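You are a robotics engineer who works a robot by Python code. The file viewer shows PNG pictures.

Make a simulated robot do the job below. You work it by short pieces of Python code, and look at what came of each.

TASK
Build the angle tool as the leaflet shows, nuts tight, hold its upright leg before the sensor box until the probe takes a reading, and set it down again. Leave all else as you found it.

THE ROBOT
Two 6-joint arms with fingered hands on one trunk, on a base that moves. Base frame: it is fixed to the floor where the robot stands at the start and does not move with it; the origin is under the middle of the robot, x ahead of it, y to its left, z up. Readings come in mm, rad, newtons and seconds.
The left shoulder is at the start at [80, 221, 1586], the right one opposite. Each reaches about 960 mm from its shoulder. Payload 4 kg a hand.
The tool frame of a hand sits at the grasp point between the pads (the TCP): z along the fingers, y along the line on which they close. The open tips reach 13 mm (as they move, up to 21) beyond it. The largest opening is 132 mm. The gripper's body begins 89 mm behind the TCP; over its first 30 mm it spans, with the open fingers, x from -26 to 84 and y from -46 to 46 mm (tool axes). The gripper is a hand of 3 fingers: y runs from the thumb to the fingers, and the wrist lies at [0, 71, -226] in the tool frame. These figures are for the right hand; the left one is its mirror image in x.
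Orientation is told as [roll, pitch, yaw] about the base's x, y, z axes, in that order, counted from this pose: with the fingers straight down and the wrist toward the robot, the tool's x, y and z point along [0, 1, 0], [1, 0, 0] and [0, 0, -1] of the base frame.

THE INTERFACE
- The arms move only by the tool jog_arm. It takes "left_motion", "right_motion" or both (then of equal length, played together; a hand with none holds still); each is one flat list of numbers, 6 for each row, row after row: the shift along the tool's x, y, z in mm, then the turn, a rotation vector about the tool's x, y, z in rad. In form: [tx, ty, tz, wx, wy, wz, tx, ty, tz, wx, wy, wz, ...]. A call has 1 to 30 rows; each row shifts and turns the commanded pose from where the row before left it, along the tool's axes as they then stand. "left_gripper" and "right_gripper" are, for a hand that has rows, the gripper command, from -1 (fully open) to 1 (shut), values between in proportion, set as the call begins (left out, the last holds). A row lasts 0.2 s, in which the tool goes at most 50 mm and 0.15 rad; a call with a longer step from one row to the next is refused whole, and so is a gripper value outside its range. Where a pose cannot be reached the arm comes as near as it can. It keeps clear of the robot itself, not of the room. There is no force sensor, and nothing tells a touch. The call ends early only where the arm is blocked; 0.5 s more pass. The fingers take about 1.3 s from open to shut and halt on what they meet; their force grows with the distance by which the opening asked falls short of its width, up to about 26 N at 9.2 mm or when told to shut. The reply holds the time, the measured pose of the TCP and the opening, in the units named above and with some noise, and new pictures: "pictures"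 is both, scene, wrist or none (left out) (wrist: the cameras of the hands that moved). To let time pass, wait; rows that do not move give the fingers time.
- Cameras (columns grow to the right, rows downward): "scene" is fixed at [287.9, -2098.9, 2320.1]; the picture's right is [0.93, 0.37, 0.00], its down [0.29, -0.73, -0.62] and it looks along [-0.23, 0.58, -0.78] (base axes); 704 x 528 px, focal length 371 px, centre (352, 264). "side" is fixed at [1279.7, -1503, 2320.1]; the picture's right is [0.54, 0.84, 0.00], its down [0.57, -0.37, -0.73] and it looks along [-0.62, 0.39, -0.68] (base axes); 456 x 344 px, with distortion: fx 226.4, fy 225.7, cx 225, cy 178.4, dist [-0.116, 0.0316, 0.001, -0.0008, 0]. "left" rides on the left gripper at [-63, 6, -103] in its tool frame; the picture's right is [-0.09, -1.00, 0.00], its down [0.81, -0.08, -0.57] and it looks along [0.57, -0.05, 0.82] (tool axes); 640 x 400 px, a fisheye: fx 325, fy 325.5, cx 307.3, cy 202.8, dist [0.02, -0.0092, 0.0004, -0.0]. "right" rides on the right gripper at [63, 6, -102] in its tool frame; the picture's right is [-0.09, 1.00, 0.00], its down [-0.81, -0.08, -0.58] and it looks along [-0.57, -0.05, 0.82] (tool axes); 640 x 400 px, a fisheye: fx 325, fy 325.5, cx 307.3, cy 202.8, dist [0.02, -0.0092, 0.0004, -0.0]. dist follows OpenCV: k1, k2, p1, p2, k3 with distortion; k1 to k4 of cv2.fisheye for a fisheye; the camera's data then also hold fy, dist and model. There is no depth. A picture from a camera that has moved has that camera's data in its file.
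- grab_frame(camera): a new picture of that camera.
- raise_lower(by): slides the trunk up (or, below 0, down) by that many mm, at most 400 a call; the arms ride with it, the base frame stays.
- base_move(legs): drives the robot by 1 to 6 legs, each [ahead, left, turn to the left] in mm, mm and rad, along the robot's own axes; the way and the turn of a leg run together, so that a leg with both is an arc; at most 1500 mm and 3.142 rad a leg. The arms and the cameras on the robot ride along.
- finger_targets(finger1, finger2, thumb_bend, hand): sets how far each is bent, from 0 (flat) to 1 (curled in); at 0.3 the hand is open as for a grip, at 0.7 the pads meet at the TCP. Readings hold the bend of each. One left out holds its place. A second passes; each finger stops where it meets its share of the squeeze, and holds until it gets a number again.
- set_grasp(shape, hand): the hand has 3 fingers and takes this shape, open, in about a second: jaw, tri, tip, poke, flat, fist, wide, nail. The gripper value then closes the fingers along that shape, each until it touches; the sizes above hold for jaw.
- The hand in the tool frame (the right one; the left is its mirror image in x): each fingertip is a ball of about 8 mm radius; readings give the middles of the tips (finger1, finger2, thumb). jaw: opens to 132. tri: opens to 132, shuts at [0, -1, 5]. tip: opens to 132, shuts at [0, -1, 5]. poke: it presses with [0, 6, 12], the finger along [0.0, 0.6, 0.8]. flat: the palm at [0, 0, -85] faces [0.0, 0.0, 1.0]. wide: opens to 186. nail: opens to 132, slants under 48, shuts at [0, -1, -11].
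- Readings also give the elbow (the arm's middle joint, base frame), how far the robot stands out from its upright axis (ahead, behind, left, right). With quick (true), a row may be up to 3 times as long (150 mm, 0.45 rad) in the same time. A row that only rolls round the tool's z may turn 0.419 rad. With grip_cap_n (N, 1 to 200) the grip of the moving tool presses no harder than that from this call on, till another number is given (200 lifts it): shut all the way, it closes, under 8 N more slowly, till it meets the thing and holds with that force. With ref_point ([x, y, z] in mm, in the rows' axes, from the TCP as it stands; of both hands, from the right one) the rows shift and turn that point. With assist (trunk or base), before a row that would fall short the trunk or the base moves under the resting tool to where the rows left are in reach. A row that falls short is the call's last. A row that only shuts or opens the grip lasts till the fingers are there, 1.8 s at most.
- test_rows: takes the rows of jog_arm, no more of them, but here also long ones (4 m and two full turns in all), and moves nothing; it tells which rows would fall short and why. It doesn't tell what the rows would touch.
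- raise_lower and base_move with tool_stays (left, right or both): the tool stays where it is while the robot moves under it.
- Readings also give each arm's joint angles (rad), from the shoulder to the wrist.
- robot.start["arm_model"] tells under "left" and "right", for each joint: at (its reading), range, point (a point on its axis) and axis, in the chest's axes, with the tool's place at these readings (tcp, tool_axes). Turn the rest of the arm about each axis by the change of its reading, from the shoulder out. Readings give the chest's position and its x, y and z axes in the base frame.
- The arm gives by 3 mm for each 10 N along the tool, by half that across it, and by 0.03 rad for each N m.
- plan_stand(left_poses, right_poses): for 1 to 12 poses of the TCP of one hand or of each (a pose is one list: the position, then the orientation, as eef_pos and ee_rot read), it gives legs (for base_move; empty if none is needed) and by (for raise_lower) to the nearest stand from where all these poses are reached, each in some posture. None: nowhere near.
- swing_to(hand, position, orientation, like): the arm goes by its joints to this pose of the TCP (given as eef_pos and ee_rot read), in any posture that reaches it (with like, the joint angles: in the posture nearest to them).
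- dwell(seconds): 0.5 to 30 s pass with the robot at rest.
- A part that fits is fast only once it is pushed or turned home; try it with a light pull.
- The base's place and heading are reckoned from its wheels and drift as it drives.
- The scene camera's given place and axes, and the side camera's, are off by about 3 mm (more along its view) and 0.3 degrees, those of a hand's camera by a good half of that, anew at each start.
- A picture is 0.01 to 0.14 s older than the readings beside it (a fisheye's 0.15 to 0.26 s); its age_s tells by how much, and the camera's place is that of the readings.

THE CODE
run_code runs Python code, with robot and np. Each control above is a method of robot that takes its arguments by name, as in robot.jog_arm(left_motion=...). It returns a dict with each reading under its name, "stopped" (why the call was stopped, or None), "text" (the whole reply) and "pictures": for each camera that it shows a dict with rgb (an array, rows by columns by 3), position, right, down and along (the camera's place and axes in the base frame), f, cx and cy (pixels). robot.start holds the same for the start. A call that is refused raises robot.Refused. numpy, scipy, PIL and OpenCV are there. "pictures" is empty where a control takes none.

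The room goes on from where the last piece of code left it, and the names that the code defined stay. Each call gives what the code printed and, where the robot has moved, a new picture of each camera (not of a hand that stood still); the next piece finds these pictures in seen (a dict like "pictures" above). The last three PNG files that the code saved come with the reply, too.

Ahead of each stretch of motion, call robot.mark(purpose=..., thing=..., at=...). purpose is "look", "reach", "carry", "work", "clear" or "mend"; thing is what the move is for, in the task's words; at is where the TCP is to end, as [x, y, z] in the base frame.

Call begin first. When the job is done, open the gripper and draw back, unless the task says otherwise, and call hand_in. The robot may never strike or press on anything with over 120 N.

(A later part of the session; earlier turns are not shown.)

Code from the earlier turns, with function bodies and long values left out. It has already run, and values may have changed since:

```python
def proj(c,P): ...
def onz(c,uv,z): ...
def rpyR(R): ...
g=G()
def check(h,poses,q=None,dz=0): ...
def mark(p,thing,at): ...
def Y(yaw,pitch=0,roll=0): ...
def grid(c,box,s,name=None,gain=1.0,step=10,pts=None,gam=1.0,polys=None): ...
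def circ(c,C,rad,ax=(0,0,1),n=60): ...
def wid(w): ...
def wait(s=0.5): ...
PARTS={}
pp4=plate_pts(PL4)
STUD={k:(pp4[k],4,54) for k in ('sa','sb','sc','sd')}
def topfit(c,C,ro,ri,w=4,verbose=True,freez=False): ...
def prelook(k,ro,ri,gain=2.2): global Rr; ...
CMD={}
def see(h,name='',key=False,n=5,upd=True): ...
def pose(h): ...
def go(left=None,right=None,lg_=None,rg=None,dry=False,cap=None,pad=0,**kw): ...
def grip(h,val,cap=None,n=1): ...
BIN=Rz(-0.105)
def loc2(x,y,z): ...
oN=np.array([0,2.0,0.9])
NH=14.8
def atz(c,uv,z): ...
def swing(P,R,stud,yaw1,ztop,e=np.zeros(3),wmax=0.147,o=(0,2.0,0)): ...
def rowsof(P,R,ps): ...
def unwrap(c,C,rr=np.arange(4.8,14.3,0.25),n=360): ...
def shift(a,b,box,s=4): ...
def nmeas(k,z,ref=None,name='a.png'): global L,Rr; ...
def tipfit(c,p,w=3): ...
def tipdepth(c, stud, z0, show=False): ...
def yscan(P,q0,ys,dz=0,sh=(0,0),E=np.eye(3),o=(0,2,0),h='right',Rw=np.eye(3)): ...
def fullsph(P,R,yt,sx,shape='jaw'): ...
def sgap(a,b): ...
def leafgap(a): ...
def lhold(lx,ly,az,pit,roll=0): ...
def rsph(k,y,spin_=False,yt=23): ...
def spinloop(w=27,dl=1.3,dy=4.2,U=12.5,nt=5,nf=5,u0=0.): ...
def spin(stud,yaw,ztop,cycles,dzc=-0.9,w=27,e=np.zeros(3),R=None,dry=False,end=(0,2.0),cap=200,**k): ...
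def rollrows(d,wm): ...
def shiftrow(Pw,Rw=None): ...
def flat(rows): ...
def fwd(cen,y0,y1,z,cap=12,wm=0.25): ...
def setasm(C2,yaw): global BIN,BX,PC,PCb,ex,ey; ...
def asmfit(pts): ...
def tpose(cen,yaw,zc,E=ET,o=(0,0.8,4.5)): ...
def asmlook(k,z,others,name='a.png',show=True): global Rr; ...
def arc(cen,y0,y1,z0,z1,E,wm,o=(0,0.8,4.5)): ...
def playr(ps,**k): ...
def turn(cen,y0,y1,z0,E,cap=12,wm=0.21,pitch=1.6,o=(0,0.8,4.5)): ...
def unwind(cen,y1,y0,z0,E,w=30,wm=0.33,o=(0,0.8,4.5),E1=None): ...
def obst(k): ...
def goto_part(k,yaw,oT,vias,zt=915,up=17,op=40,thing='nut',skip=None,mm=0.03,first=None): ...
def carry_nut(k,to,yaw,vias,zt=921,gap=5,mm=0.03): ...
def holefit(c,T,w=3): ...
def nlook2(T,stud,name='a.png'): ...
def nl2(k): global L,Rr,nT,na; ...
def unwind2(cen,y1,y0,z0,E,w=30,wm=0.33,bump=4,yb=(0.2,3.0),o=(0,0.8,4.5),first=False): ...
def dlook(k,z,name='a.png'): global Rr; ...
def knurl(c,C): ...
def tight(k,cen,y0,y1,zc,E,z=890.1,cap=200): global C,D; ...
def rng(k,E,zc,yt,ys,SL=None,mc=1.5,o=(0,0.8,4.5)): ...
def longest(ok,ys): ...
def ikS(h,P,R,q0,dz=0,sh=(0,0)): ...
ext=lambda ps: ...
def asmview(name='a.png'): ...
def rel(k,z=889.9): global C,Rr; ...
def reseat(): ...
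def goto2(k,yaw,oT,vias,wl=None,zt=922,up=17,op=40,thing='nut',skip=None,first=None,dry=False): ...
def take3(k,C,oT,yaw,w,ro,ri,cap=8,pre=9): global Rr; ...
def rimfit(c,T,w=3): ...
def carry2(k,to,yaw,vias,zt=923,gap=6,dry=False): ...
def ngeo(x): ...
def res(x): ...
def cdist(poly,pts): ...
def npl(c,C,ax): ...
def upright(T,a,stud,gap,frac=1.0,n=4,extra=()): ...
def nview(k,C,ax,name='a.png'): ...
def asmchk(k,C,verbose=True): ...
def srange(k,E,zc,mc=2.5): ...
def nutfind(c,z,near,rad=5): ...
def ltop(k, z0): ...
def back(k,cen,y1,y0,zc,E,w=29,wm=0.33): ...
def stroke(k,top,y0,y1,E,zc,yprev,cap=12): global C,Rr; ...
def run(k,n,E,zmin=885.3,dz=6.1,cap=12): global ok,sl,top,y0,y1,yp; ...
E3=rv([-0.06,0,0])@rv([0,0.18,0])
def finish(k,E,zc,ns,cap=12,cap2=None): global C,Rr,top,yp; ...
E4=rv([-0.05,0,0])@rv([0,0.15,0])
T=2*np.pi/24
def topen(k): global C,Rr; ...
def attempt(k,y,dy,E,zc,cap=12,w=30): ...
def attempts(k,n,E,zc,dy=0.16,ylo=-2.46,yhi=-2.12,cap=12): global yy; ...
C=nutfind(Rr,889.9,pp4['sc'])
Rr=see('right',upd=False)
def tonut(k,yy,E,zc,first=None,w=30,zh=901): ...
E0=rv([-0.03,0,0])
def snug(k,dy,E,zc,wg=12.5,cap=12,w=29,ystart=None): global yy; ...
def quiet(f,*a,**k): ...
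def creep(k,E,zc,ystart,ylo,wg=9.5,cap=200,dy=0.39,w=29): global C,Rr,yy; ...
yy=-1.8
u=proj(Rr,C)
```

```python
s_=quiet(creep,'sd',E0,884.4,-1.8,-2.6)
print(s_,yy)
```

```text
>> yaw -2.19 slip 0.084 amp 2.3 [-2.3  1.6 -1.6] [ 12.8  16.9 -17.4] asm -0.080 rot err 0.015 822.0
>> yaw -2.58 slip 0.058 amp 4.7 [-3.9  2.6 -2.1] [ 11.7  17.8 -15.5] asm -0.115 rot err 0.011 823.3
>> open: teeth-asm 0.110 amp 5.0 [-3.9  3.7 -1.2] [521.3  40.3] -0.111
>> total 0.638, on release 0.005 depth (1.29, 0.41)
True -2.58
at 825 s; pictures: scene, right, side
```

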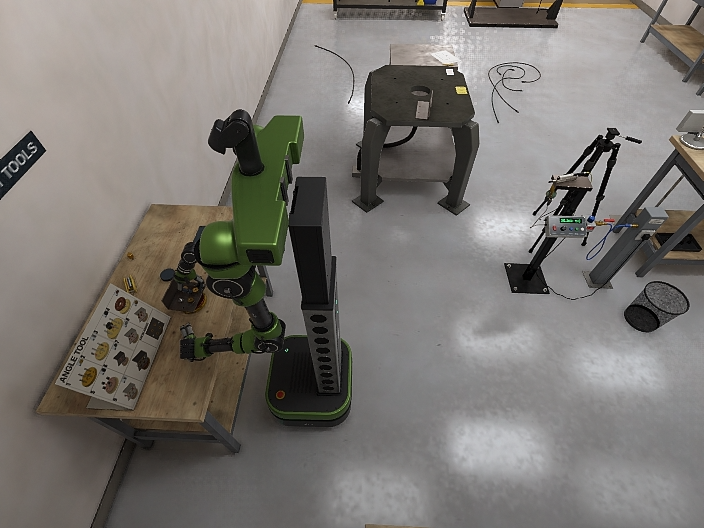

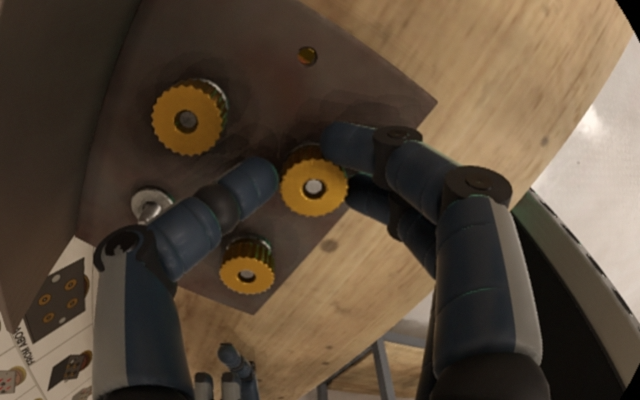

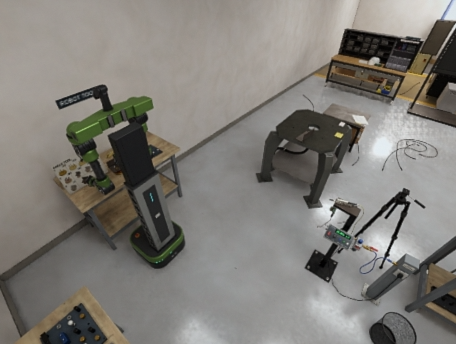

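```python
print(g.r['right_fingertips'],Rr['tips'],C,pp4['sd'],Rr['Pt'],CMD['right'][0])
print(srange('sd',E0,884.4))
```

```text
[[11.5, 14.8, 3.4], [-11.6, 22.4, 5.1], [-0.6, -18.3, 1.7]] [[ 11.5  14.8   3.4]
 [-11.6  22.4   5.1]
 [ -0.6 -18.3   1.7]] [492.197  15.385 889.9  ] [492.454  15.412 888.08 ] [497.334  14.036 888.655] [496.831  13.806 889.065]
(-1.83, -2.78, 2.7)
at 825 s; pictures: none, as the robot has not moved
```

```python
P,R=pose('right'); mark('work','nut',P+[0,0,0.8])
playr([(P+[0,0,0.4],R),(P+[0,0,0.8],R)],right_gripper=wid(34))
print(g.r['right_fingertips']); topen('sd')
```

```text
t 825.3 e [-0.4 -0.6  0. ] rot err [-0.002  0.001 -0.002] [26.2, 25.0, -25.6] None
[[12.5, 26.2, 4.4], [-11.3, 25.0, 4.5], [-0.1, -25.6, 3.8]]
loc  272 rms 0.23 Pt [496.8   14.31 889.63] d [ 0.56  0.98 -0.45] rpy [ 0.004 -0.032 -2.58 ]
   err vs cmd [-0.03  0.51 -0.24] [-0.003  0.001 -0.   ]
   asm [521.5  40.1 -11.1] ['sd', 'sa', 'sc'] res 0.2
>> open: teeth-asm 0.109 amp 6.1 [-3.1  3.2 -0.2] [521.5  40.1] -0.111
at 825 s; pictures: scene, right, side
```

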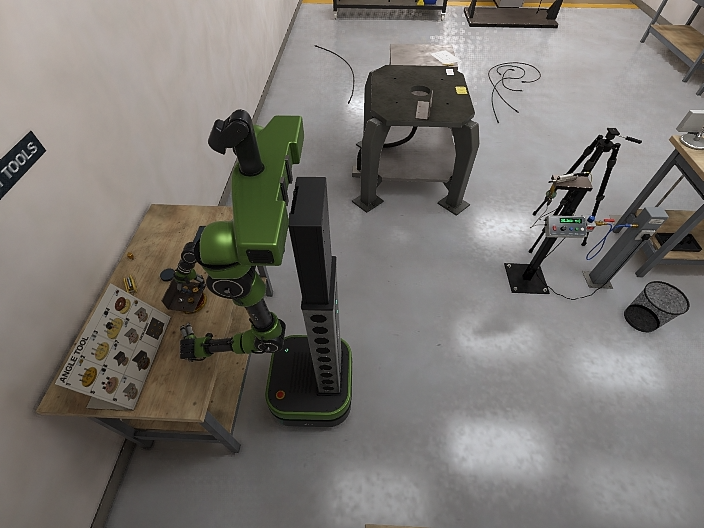

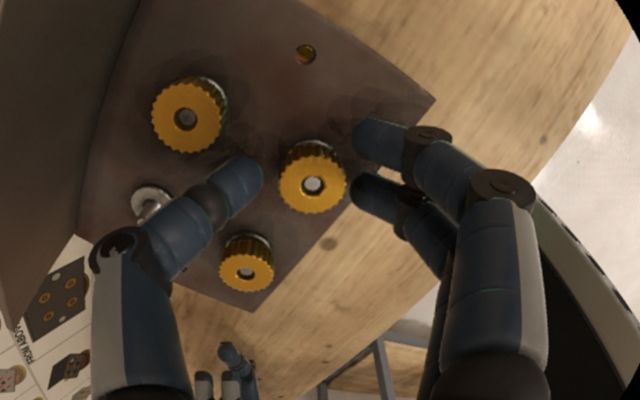

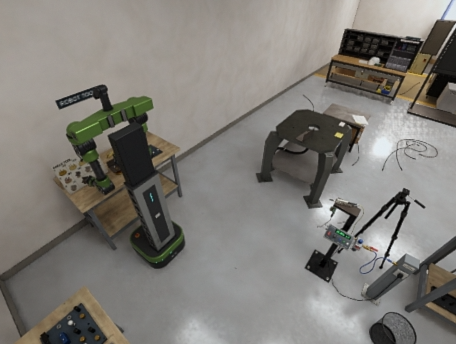

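```python
adv=quiet(snug,'sd',0.18,E0,884.4,wg=9.5,cap=200,w=31,ystart=-2.45)
print(yy,g.r['right_fingertips'])
```

```text
>> gripped [13.9, 15.6, -16.6]
>> open: teeth-asm 0.091 amp 6.7 [ 0.3  0.8 -1.1] [521.5  40.2] -0.110
>> advance 0.018 (mod 0.262) t 829.8 depth (1.18, 0.4)
-2.6300000000000003 [[12.1, 22.2, 4.7], [-11.6, 23.0, 5.2], [-0.4, -22.7, 3.8]]
at 830 s; pictures: scene, right, side
```

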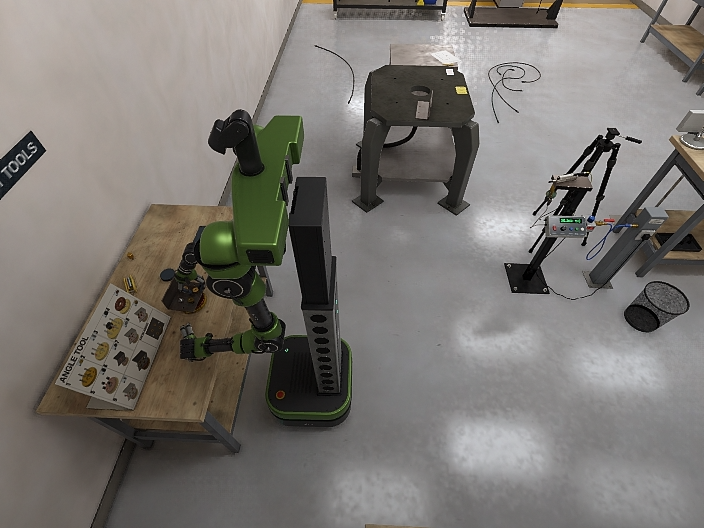

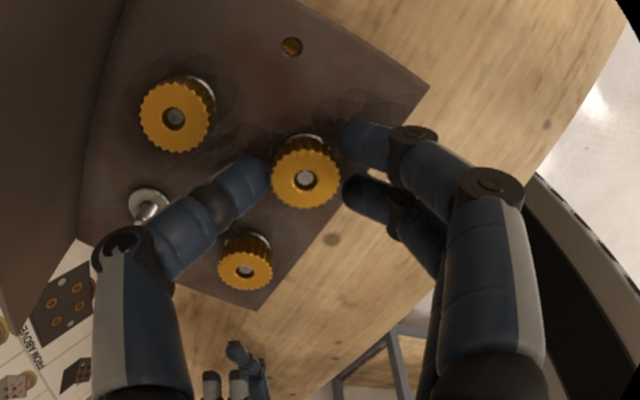

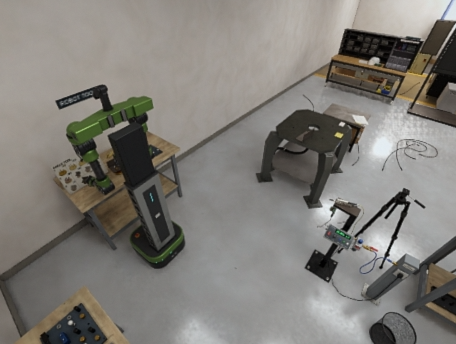

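```python
Cc=nutfind(Rr,889.9,pp4['sc']); kc=knurl(Rr,Cc); print('sc teeth',(kc[0]-g.ay)%T,kc[1],tipdepth(Rr,Cc,889.9))
Ca=nutfind(Rr,889.9,pp4['sa']); ka=knurl(Rr,Ca); print('sa teeth',(ka[0]-g.ay)%T,ka[1])
print(srange('sc',E4,884.7),srange('sc',E3,884.8))
yy=-1.55
quiet(tonut,'sc',yy,E4,884.7)
print(tipdepth(Rr,C,889.9),g.r['right_fingertips'])
```

```text
sc teeth 0.03171707809338577 8.668998478023273 (1.88, 0.31)
sa teeth 0.1811469264084789 5.004833130483163
(-1.13, -2.33, 1.2) (-1.08, -2.35, 1.0)
>> open: teeth-asm 0.032 amp 1.9 [-1.8 -0.7 18. ] [521.2  39.8] -0.113
>> open: teeth-asm 0.034 amp 2.5 [ 1.5  1.3 -0.1] [521.5  39.4] -0.114
(1.53, 0.37) [[11.8, 23.2, 4.8], [-11.6, 23.0, 5.2], [-0.3, -23.5, 4.1]]
at 834 s; pictures: scene, right, side
```

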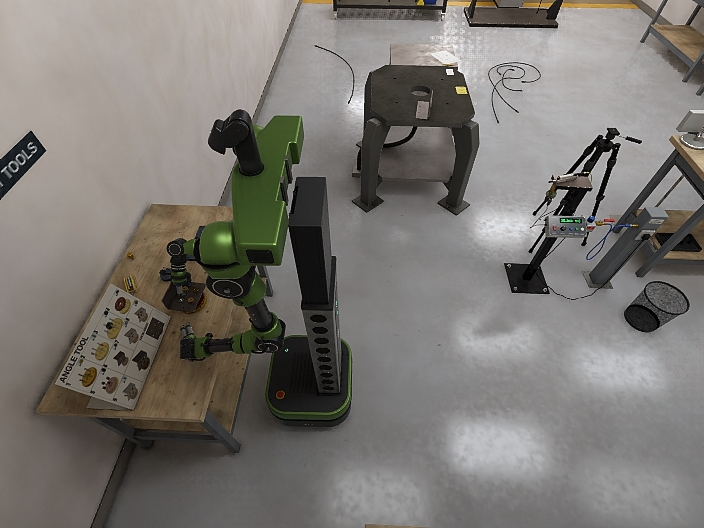

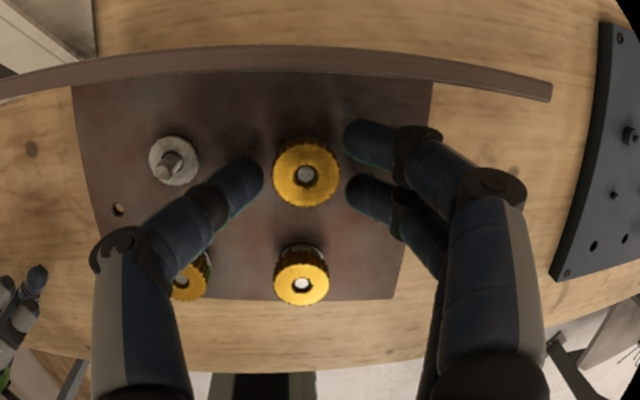

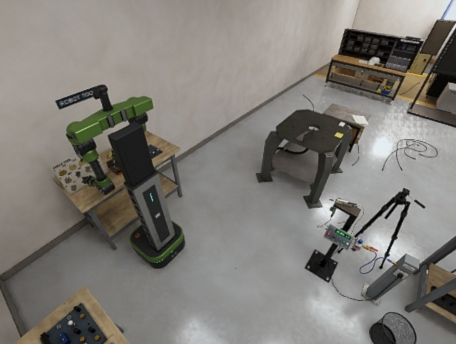

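```python
s_=quiet(creep,'sc',E4,884.7,-1.55,-2.34,w=32)
print(s_,yy,g.r['right_fingertips'])
```

```text
>> yaw -1.94 slip 0.063 amp 1.9 [ 0.   1.7 -2.2] [ 14.5  15.1 -17.3] asm -0.117 rot err -0.001 836.2
>> yaw -2.33 slip 0.021 amp 2.4 [-0.1  1.6 -1.9] [ 14.5  15.1 -16.7] asm -0.117 rot err 0.007 837.5
>> open: teeth-asm 0.128 amp 3.6 [ 0.3  1.4 -0.6] [521.4  39.8] -0.116
>> total 0.696, on release -0.004 depth (1.74, 0.45)
False -2.33 [[12.1, 24.4, 5.3], [-12.2, 23.3, 4.8], [-0.1, -25.3, 3.7]]
at 840 s; pictures: scene, right, side
```

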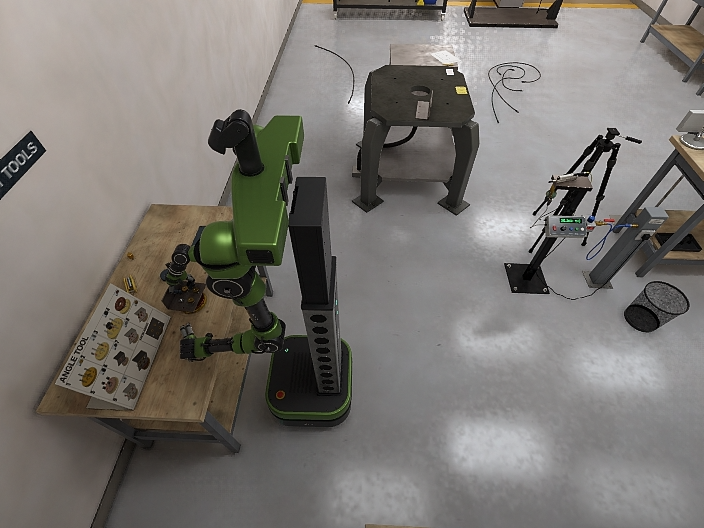

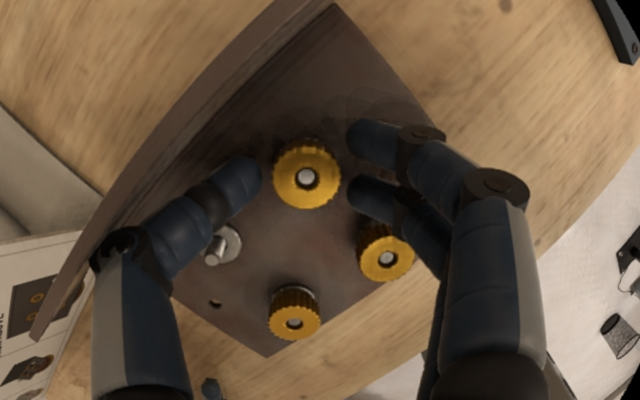

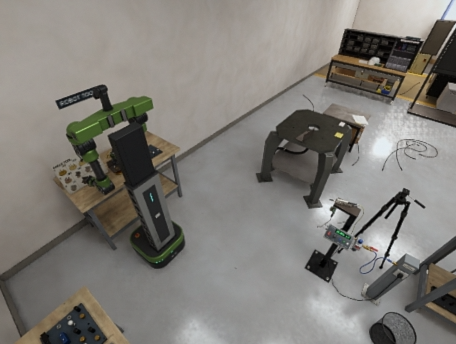

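```python
s_=quiet(creep,'sc',E4,884.6,-1.16,-2.34,w=32)
print(s_,yy,g.r['right_fingertips'])
```

```text
>> yaw -1.55 slip 0.016 amp 4.0 [ 0.6  2.9 -2.4] [ 14.8  16.  -16.5] asm -0.116 rot err 0.004 844.1
>> yaw -1.94 slip 0.030 amp 2.2 [ 0.1  2.9 -2.2] [ 14.8  16.  -16.5] asm -0.117 rot err 0.011 845.4
>> yaw -2.33 slip 0.001 amp 2.2 [ 0.1  2.9 -2.3] [ 14.8  16.  -16.5] asm -0.115 rot err 0.010 846.8
>> open: teeth-asm 0.058 amp 3.4 [ 0.3  3.  -1.6] [521.1  39.6] -0.118
>> total 1.123, on release -0.006 depth (1.87, 0.47)
False -2.33 [[12.0, 22.9, 4.6], [-12.3, 23.0, 5.0], [0.2, -24.2, 4.3]]
at 848 s; pictures: scene, side
```

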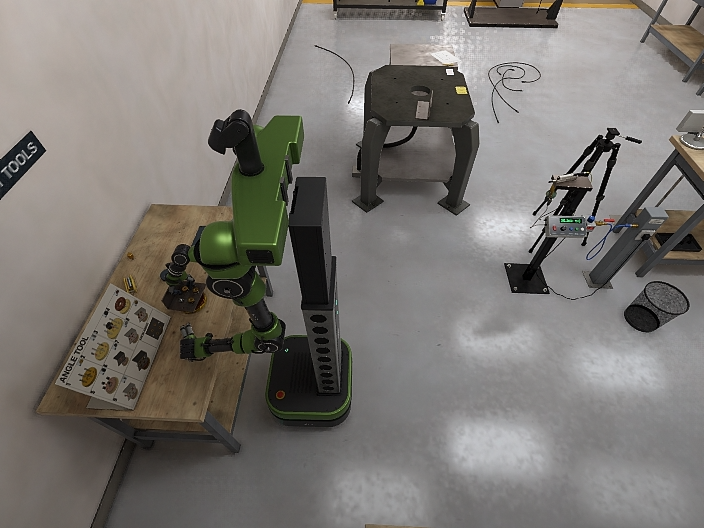

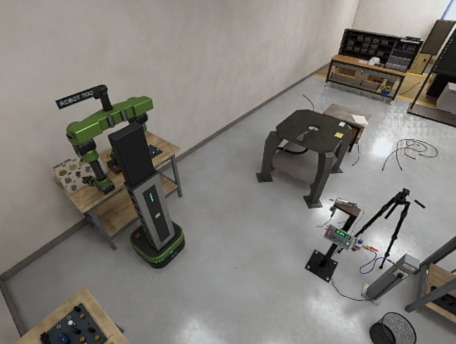

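```python
s_=quiet(creep,'sc',E4,884.5,-1.16,-2.34,w=32)
print(s_,yy,g.r['right_fingertips'])
u=proj(Rr,C); grid(Rr,(u[0]-150,u[1]-110,u[0]+150,u[1]+170),3,'a.png',1.4,gam=0.8,step=50);
```

```text
>> yaw -1.55 slip -0.125 amp 1.7 [ 2.5  2.3 -0.5] [ 17.6  13.5 -15.8] asm -0.128 rot err 0.008 852.4
>> yaw -1.94 slip 0.028 amp 1.1 [ 2.2  2.2 -0.5] [ 17.6  13.5 -15.8] asm -0.116 rot err 0.017 853.7
>> yaw -2.33 slip -0.048 amp 1.3 [ 0.1  2.3 -0.4] [ 15.4  15.9 -15.8] asm -0.117 rot err 0.011 855.0
>> open: teeth-asm 0.058 amp 3.8 [ 1.4  0.7 -1.3] [521.1  39.5] -0.116
>> total 1.315, on release -0.006 depth (1.08, 0.48)
False -2.33 [[12.0, 22.9, 6.0], [-12.5, 23.4, 6.2], [0.0, -23.2, 4.0]]
at 857 s; pictures: scene, side, a.png
```

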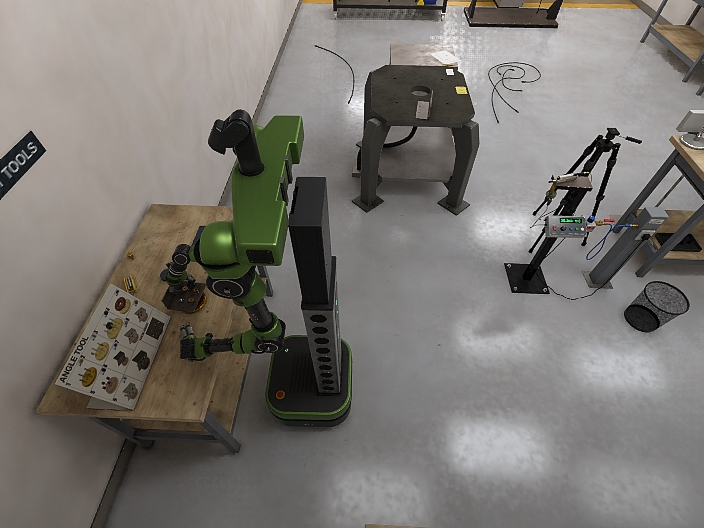

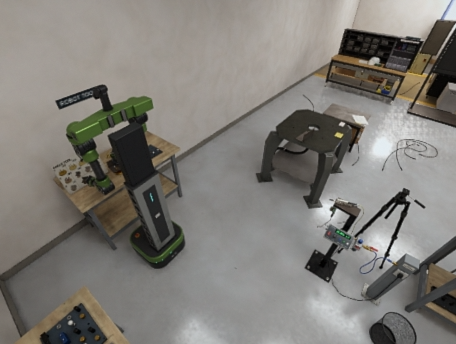

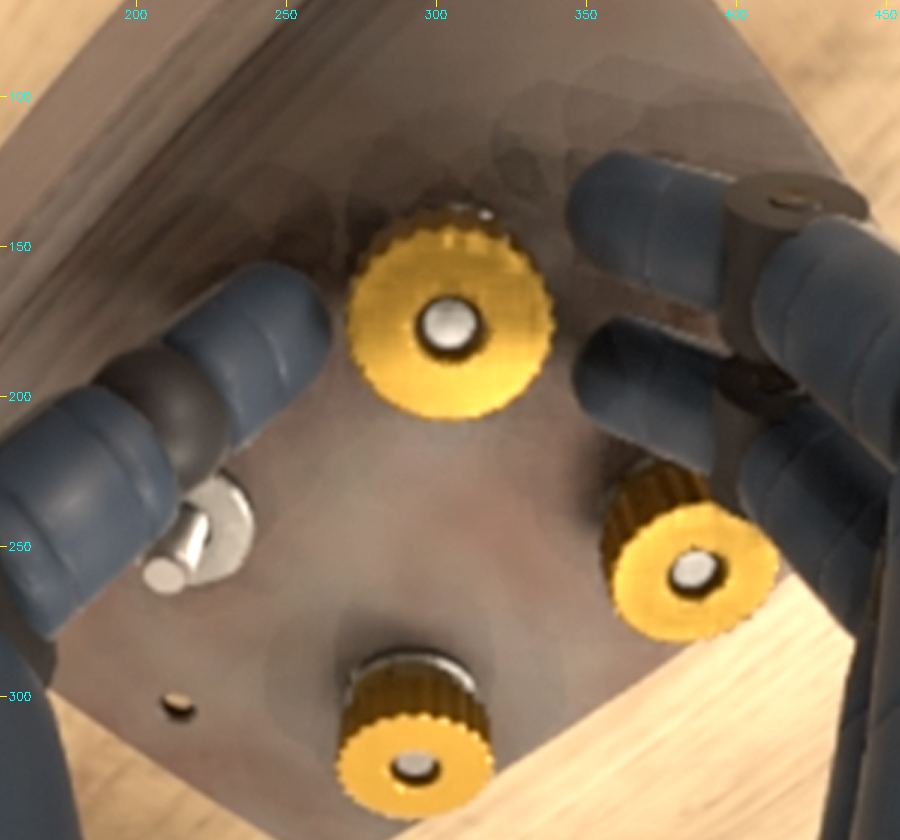

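```python
adv=quiet(snug,'sc',0.19,E4,884.6,wg=9.5,cap=200,w=32,ystart=-2.15)
print(yy,g.r['right_fingertips'])
```

```text
>> gripped [14.8, 15.0, -17.6]
>> open: teeth-asm 0.046 amp 3.0 [0.4 0.2 0.9] [521.1  39.5] -0.119
>> advance 0.012 (mod 0.262) t 861.2 depth (1.67, 0.45)
-2.34 [[12.0, 24.2, 5.1], [-11.8, 23.6, 5.2], [-0.6, -25.6, 3.9]]
at 861 s; pictures: scene, side
```

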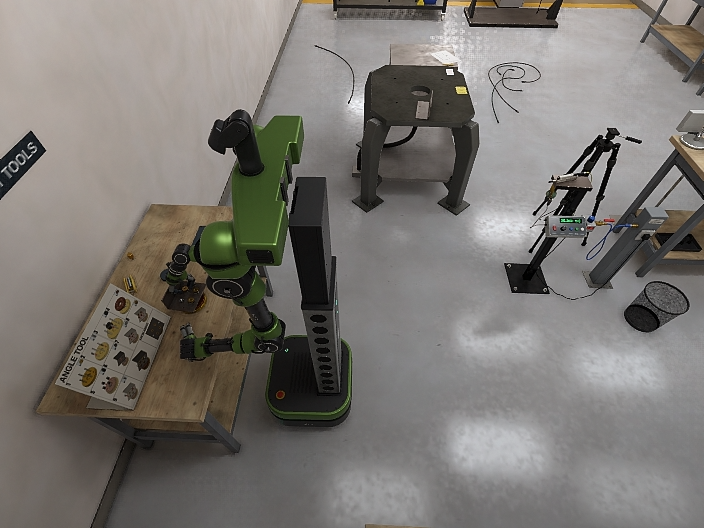

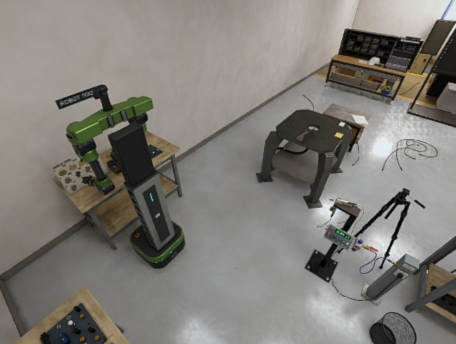

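```python
print(PARTS['nutB'],oN,NH,{k:np.round(v,1) for k,v in PARTS.items()})
P,R=pose('right'); print(P,rpyR(R))
```

```text
[ 487.8 -336.3  851.7] [0.  2.  0.9] 14.8 {'nutA': array([ 492.7, -261.9,  851.7]), 'nutB': array([ 487.8, -336.3,  851.7]), 'nutC': array([ 489.8, -390.4,  851.7]), 'nutD': array([ 587.2, -275.4,  851.7]), 'wA': array([ 543.6, -245.2,  849. ]), 'wB': array([ 542.4, -301.3,  849. ]), 'wC': array([ 541. , -357.2,  849. ]), 'sA': array([ 580.7, -243.2,  855.6]), 'sB': array([ 593.3, -312.9,  855.7]), 'sC': array([ 588. , -358. ,  855.6]), 'wD': array([ 539.6, -413.3,  849. ]), 'sD': array([ 590.9, -407.7,  855.6])}
[543.469   9.618 890.167] [ 0.15 -0.05 -2.34]
at 861 s; pictures: none, as the robot has not moved
```

```python
oN=np.array([0,1.5,1.2])
P,R=pose('right')
for yw in (-1.6,-1.65,-1.7):
    goto2('nutB',yw,oN,[(-5,-90,-1.85,40)],first=[(P+[0,0,22],R,14,8)],op=30,dry=True)
    print(check('right',[(PARTS['nutB']-Y(yw)@oN+[0,0,z],Y(yw)) for z in (30,17,8,0)]))
print(BIN.round(2), loc2(0,-90,922), loc2(60,0,922))
```

```text
14 {'margin': np.float64(0.05), 'err': np.float64(0.0), 'dq': np.float64(0.16), 'q': array([ 0.68,  0.43,  0.  ,  1.  ,  0.56, -1.85,  0.96])} (2.5, 'flat') (3.5, 'leg') left gap 177
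[(2.5, 'flat'), (3.5, 'leg'), (8.2, 'sc'), (9.6, 'sc'), (12.7, 'sc'), (24.6, 'sc'), (38.0, 'flat'), (63.5, 'leg'), (90.9, 'leg'), (76.1, 'b1'), (45.9, 'b1'), (25.9, 'b1'), (20.9, 'b1'), (20.8, 'b1')]
{'margin': np.float64(0.12), 'err': np.float64(0.0), 'dq': np.float64(1.38), 'q': array([ 0.68,  0.45,  0.  ,  0.92,  0.55, -1.8 ,  0.93])}
14 {'margin': np.float64(0.07), 'err': np.float64(0.0), 'dq': np.float64(0.16), 'q': array([ 0.68,  0.42,  0.  ,  1.02,  0.58, -1.83,  1.01])} (2.5, 'flat') (3.5, 'leg') left gap 177
[(2.5, 'flat'), (3.5, 'leg'), (8.2, 'sc'), (9.6, 'sc'), (12.7, 'sc'), (24.5, 'sc'), (38.1, 'flat'), (63.1, 'leg'), (90.5, 'leg'), (75.9, 'b1'), (45.7, 'b1'), (25.0, 'b1'), (19.7, 'b1'), (19.6, 'b1')]
{'margin': np.float64(0.14), 'err': np.float64(0.0), 'dq': np.float64(1.34), 'q': array([ 0.68,  0.44,  0.  ,  0.94,  0.57, -1.78,  0.97])}
14 {'margin': np.float64(0.09), 'err': np.float64(0.0), 'dq': np.float64(0.16), 'q': array([ 0.68,  0.41,  0.  ,  1.03,  0.6 , -1.81,  1.05])} (2.5, 'flat') (3.5, 'leg') left gap 177
[(2.5, 'flat'), (3.5, 'leg'), (8.2, 'sc'), (9.6, 'sc'), (12.7, 'sc'), (24.4, 'sc'), (38.2, 'flat'), (62.7, 'leg'), (90.1, 'leg'), (75.7, 'b1'), (45.6, 'b1'), (24.3, 'b1'), (18.4, 'b1'), (18.2, 'b1')]
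{'margin': np.float64(0.16), 'err': np.float64(0.0), 'dq': np.float64(1.3), 'q': array([ 0.68,  0.43,  0.  ,  0.96,  0.59, -1.76,  1.01])}
[[ 0.99  0.12  0.  ]
 [-0.12  0.99  0.  ]
 [ 0.    0.    1.  ]] [510.364 -49.849 922.   ] [580.628  32.389 922.   ]
at 861 s; pictures: none, as the robot has not moved
```

```python
P,R=pose('right')
goto2('nutB',-1.66,oN,[(-5,-90,-1.85,40)],first=[(P+[0,0,22],R,14,8)],op=29)
C=prelook('nutB',12.6,4.3)
```

```text
14 {'margin': np.float64(0.07), 'err': np.float64(0.0), 'dq': np.float64(0.16), 'q': array([ 0.68,  0.42,  0.  ,  1.02,  0.58, -1.83,  1.02])} (2.2, 'sc') (3.6, 'leg') left gap 177
right t 865.5 P [ 487.3 -334.4  869.8] e [-0.6  0.4 -0.1] rpy [ 0.002 -0.002 -1.664] w 30.6 stopped None
loc  255 rms 0.28 Pt [ 488.22 -334.14  869.79] d [ 1.41 -0.17 -0.57] rpy [ 0.003 -0.    -1.661]
   err vs cmd [ 0.28  0.67 -0.11] [-0.001 -0.003 -0.001]
edgefit [ 487.47 -336.48] rms 0.38
moved [-0.325 -0.18   0.   ] in tool [-0.584  2.394 18.092] [[11.7, 22.9, 4.5], [-11.7, 22.2, 4.8], [-0.1, -24.0, 3.5]]
at 866 s; pictures: scene, right, side, a.png
```

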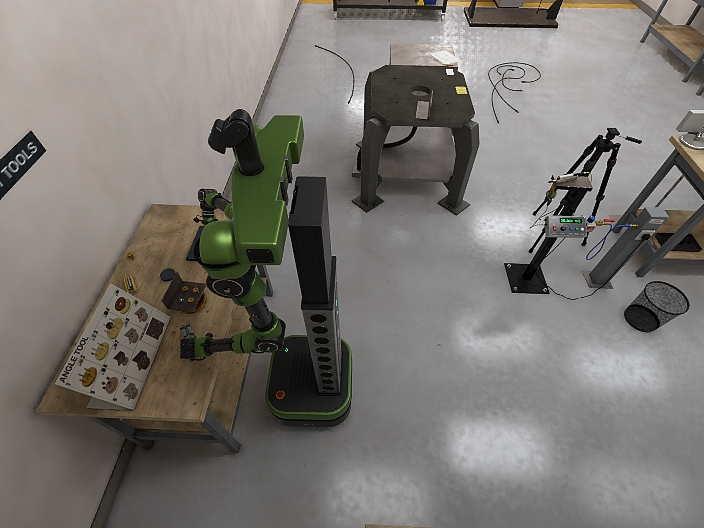

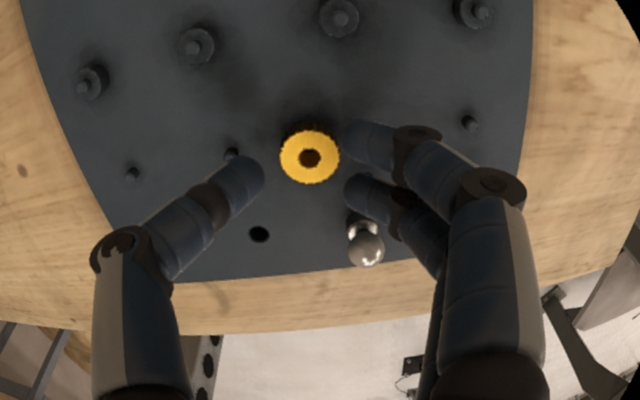

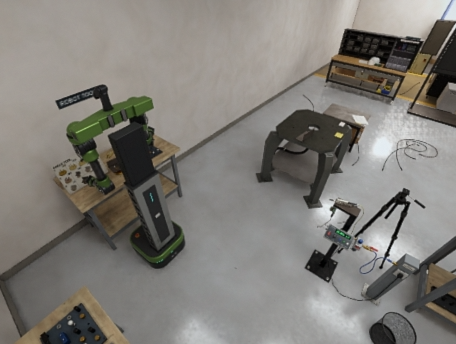

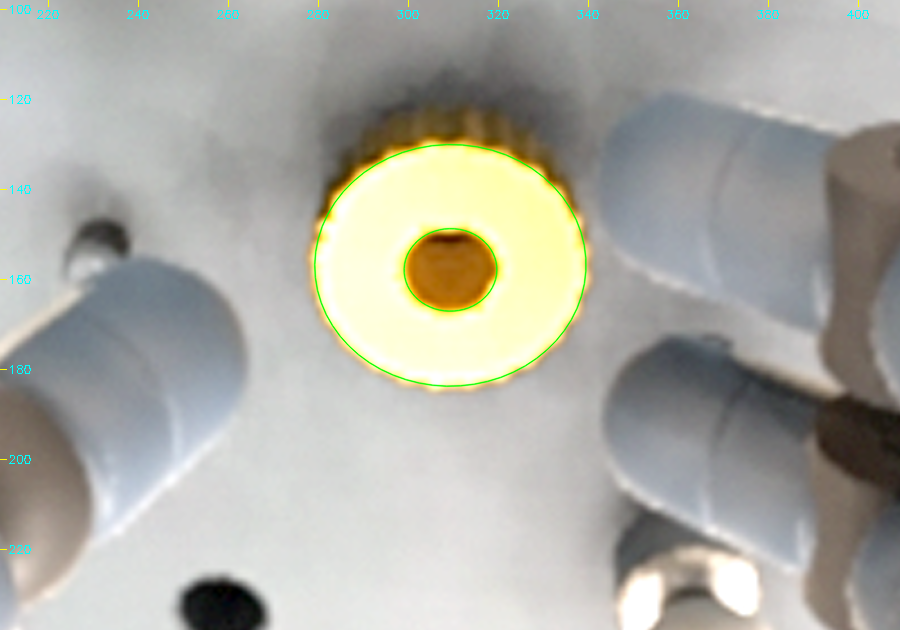

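```python
g.Rp1=Rr
for uv in [(231,156),(131,175)]: print(onz(Rr,uv,843).round(1))
print(onz(Rr,(259,234),836.9))
grid(Rr,(320,180,420,290),8,'a.png',1.5,gam=0.8);
```

```text
[ 491.  -301.2  843. ]
[ 492.7 -246.   843. ]
[ 439.334 -299.474  836.9  ]
at 866 s; pictures: a.png
```

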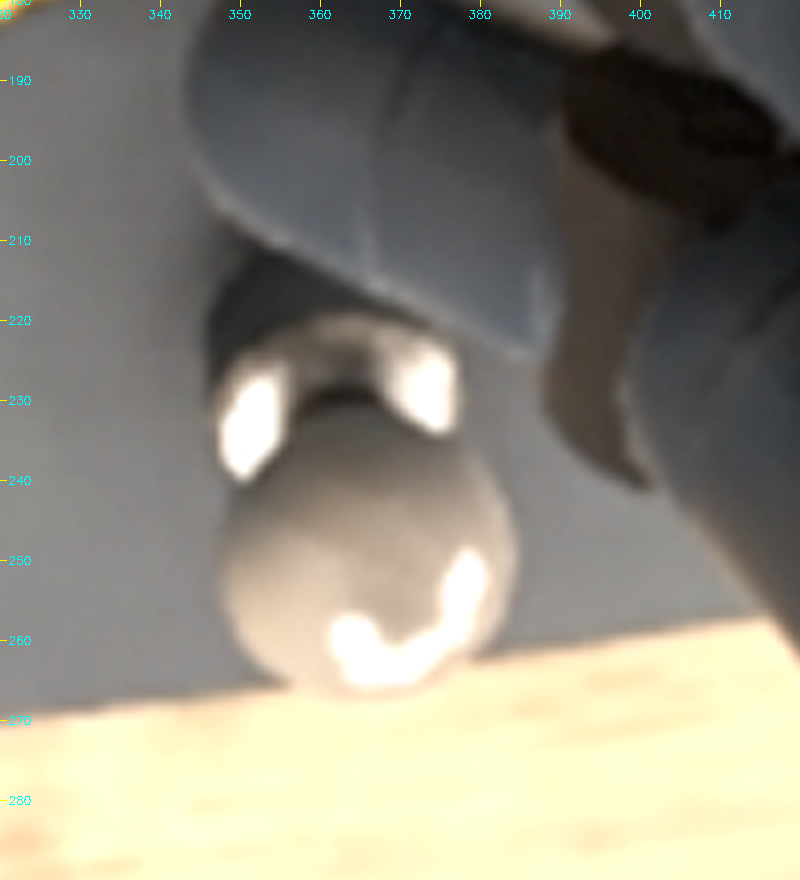

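```python
def take4(k,C,oT,yaw,w,ro,ri,wg,cap=10,pre=9):
    global Rr
    P,R=pose('right'); R=Y(yaw); Pg=C-R@np.array(oT,float); e=Rr['Pt']-P
    go(right=[(np.r_[Pg[:2]-e[:2]*0.5,P[2]-4],R,4,2),(Pg+np.r_[-e[:2]*0.5,pre],R,5)],pad=1,rg=wid(w))
    Rr=see('right',upd=False); C=topfit(Rr,C,ro,ri,w=4); Pg=C-Rr['Rt']@np.array(oT,float); d=Pg-Rr['Pt']; print('to go',d,Rr['tips'].tolist())
    assert np.hypot(*d[:2])<3.5
    P,R=pose('right'); go(right=[(P+[d[0],d[1],-2],R,3,1),(P+d,R,3.5)],pad=1)
    grip('right',wid(wg),cap=cap,n=1); wait(0.5)
    Rr=see('right',upd=False); Cn=topfit(Rr,C,ro,ri,w=5); T_=Rr['Rt'].T@(Cn-Rr['Pt']); print('in hand',T_,Rr['tips'].tolist(),Cn-C)
    u=proj(Rr,Cn); grid(Rr,(u[0]-70,u[1]-60,u[0]+70,u[1]+60),6,'c.png',1.2,gam=0.8,polys=[circ(Rr,Cn,ro),circ(Rr,Cn,ri)],step=20)
    P,R=pose('right'); CMD['right']=(P+0.5*(Rr['Pt']-P),R,0.)
    return T_
nT=take4('nutB',C,(0,1.2,1.0),-1.66,28,12.6,4.3,14,cap=10); na=np.array([0,0,-1.])
```

```text
right t 866.5 P [ 485.8 -335.1  862.3] e [-1.7  0.3  0.6] rpy [ 0.001 -0.    -1.664] w 28.1 stopped None
loc  279 rms 0.29 Pt [ 487.26 -335.49  862.94] d [ 1.71 -0.73  0.03] rpy [ 0.003 -0.    -1.661]
edgefit [ 487.48 -336.5 ] rms 0.38
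to go [  0.326   0.189 -10.235] [[12.0, 21.4, 4.6], [-11.7, 22.2, 4.8], [0.0, -22.8, 4.1]]
right t 867.7 P [ 486.4 -334.9  853.4] e [-1.4  0.3  2. ] rpy [ 0.003 -0.002 -1.665] w 28.6 stopped None
right t 868.8 P [ 486.4 -334.6  853.1] e [-1.4  0.6  1.6] rpy [ 0.004 -0.002 -1.664] w 19.9 stopped None
[[11.7, 18.4, 5.5], [-11.7, 17.1, 5.3], [-0.4, -17.3, 3.9]]
loc  274 rms 0.32 Pt [ 486.93 -334.65  852.91] d [ 0.91 -0.76 -0.27] rpy [ 0.003 -0.    -1.661]
edgefit [ 487.01 -337.09] rms 0.43
in hand [0.298 2.427 1.213] [[12.0, 17.1, 5.3], [-11.7, 17.1, 5.3], [-0.4, -17.3, 3.9]] [-0.464 -0.598  0.   ]
at 869 s; pictures: scene, right, side, c.png
```

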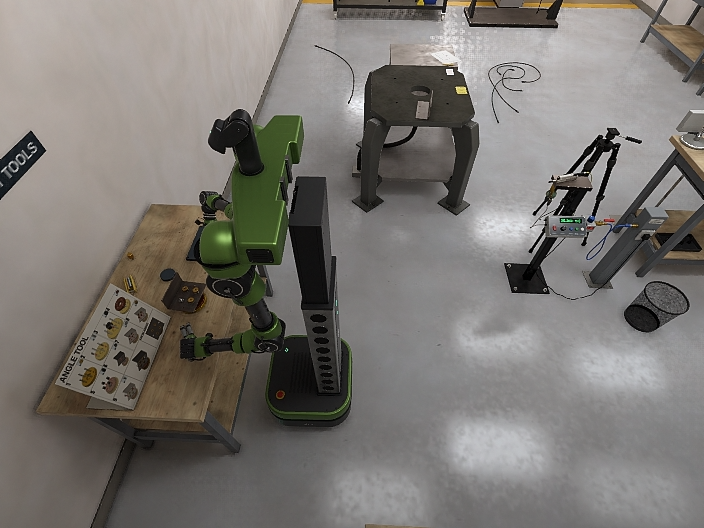

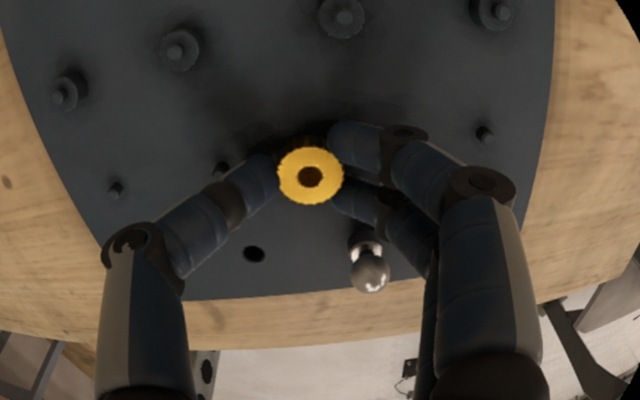

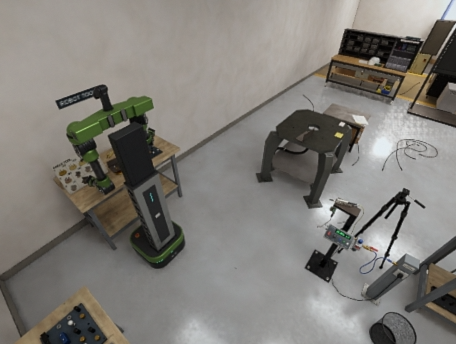

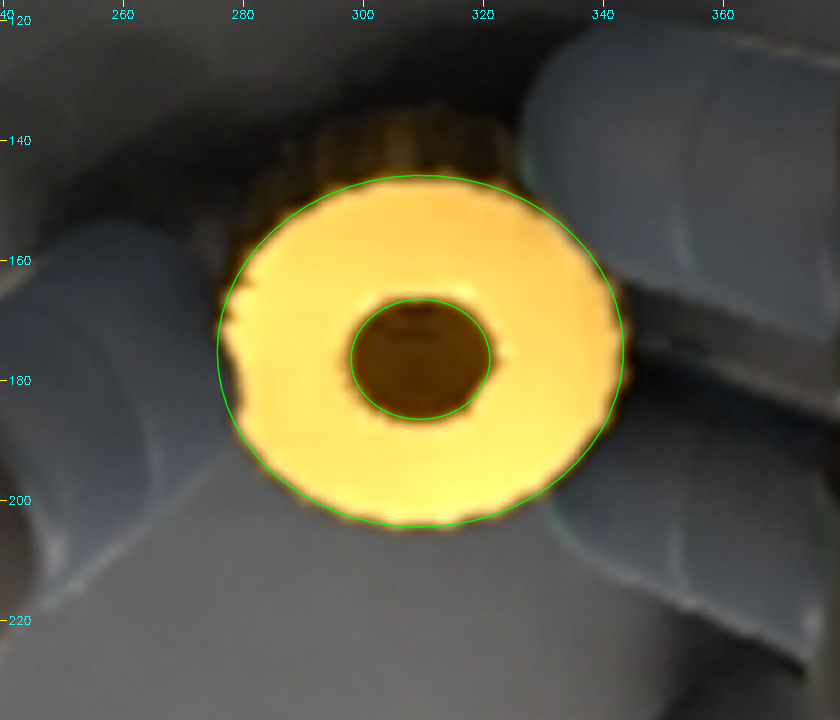

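```python
g.Rp2=Rr
carry2('nutB','sb',-1.45,[(-5,-100,-1.58,45),(8,-10,-1.48,25)],dry=True)
carry2('nutB','sb',-1.45,[(-5,-100,-1.58,45),(8,-10,-1.48,25)])
nl2('sb')
```

```text
15 {'margin': np.float64(0.07), 'err': np.float64(0.0), 'dq': np.float64(0.15), 'q': array([-0.15,  0.28,  0.  ,  1.34,  0.7 , -1.59,  1.63])} (10.0, 'leg') left gap 119 nut bottom 902.2
15 {'margin': np.float64(0.07), 'err': np.float64(0.0), 'dq': np.float64(0.15), 'q': array([-0.15,  0.28,  0.  ,  1.34,  0.7 , -1.59,  1.63])} (10.0, 'leg') left gap 119 nut bottom 902.2
right t 873.6 P [548.   66.2 911.3] e [-1.5 -0.3  1.2] rpy [ 0.005  0.001 -1.451] w 19.5 stopped None
loc  389 rms 0.25 Pt [548.6   65.54 911.37] d [ 0.8  -1.36 -0.25] rpy [ 0.004  0.001 -1.45 ]
T [0.56 2.39 1.21] a [ 0.021  0.013 -1.   ] foot-stud [-0.9  -0.76  7.28] top-stud [-0.64 -0.93 22.07] [[12.2, 17.3, 4.1], [-11.8, 16.7, 5.3], [-0.3, -17.6, 3.8]]
loc  145 rms 0.32 Pt [472.26 217.37 869.59] d [-0.17  1.84  0.03] rpy [ 0.004 -1.198 -0.982]
at 874 s; pictures: scene, right, side, a.png, b.png
```

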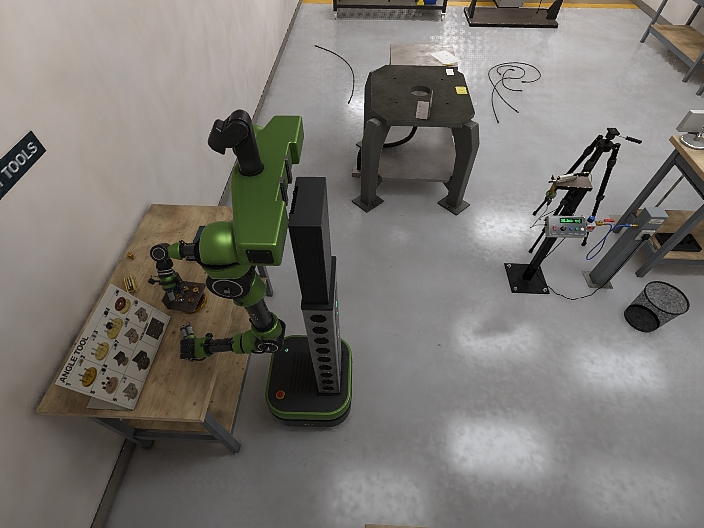

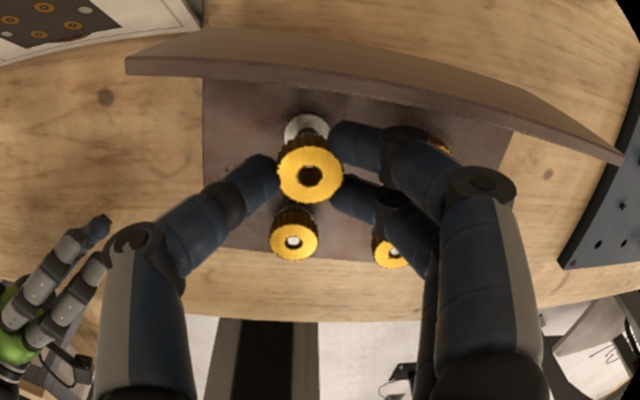

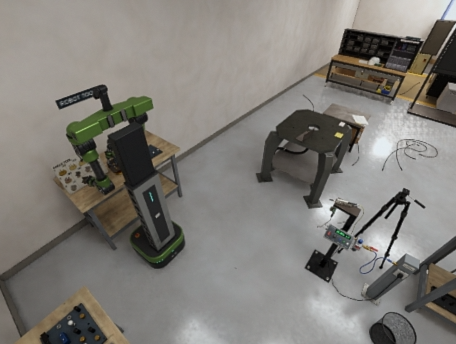

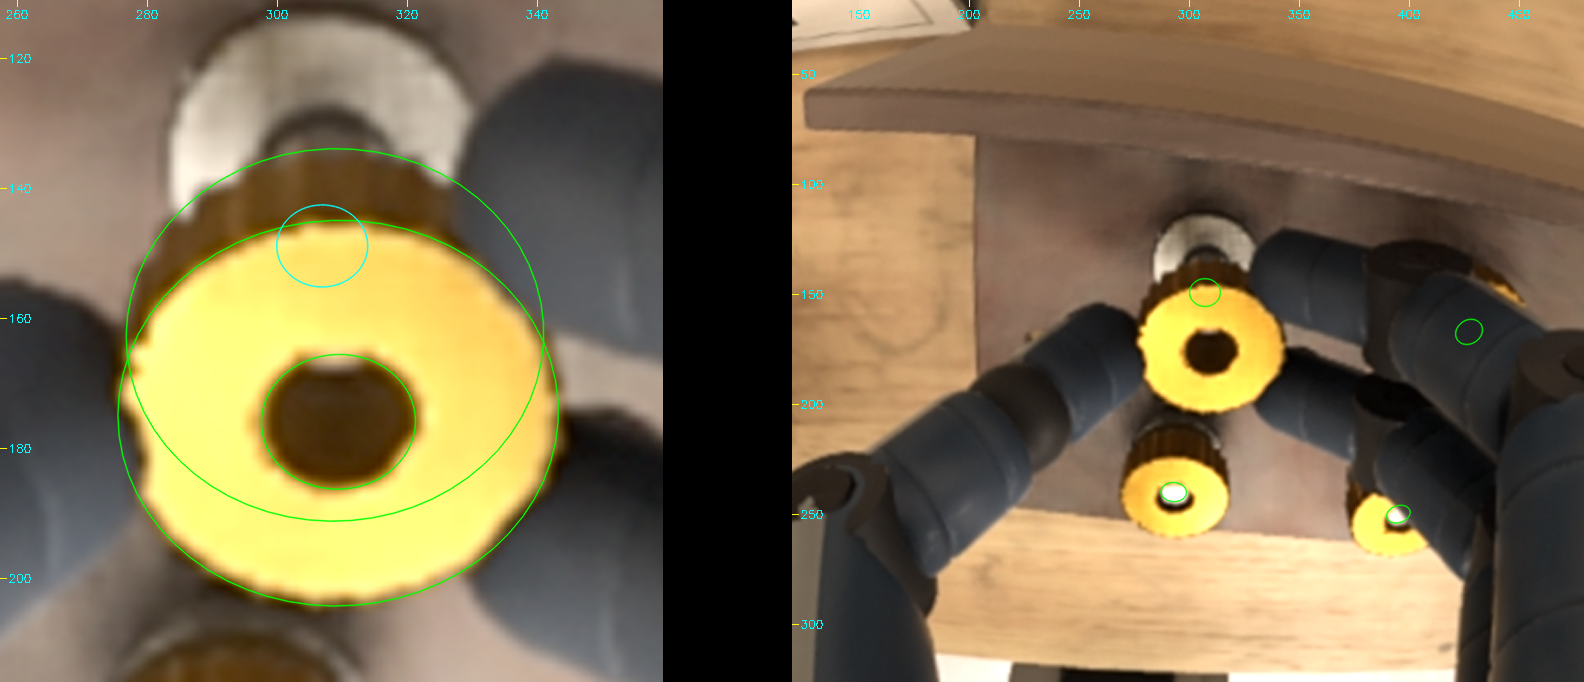

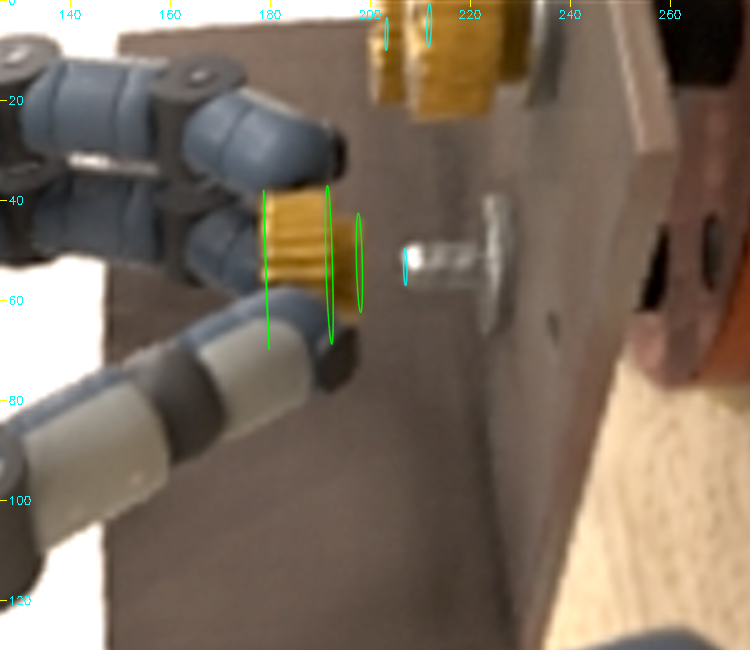

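```python
upright(nT,na,pp4['sb'],1.2,frac=0.0,n=3)
nl2('sb')
```

```text
[(10.1, 'leg'), (9.6, 'leg'), (9.0, 'leg')]
  t 874.7 e [-2.1 -0.5  1.2] rot err [ 0.    -0.002 -0.003] [17.3, 16.7, -17.6] None
loc  289 rms 0.30 Pt [549.59  66.13 906.08] d [ 1.76 -1.14  0.78] rpy [ 0.003  0.001 -1.45 ]
T [0.57 2.38 1.21] a [ 0.024  0.013 -1.   ] foot-stud [ 0.02 -0.16  1.99] top-stud [ 0.36 -0.33 16.79] [[12.2, 17.3, 4.1], [-11.8, 16.7, 5.3], [-0.3, -17.6, 3.8]]
loc  156 rms 0.30 Pt [472.31 217.37 869.57] d [-0.12  1.83  0.03] rpy [ 0.004 -1.198 -0.982]
at 875 s; pictures: scene, right, side, a.png, b.png
```

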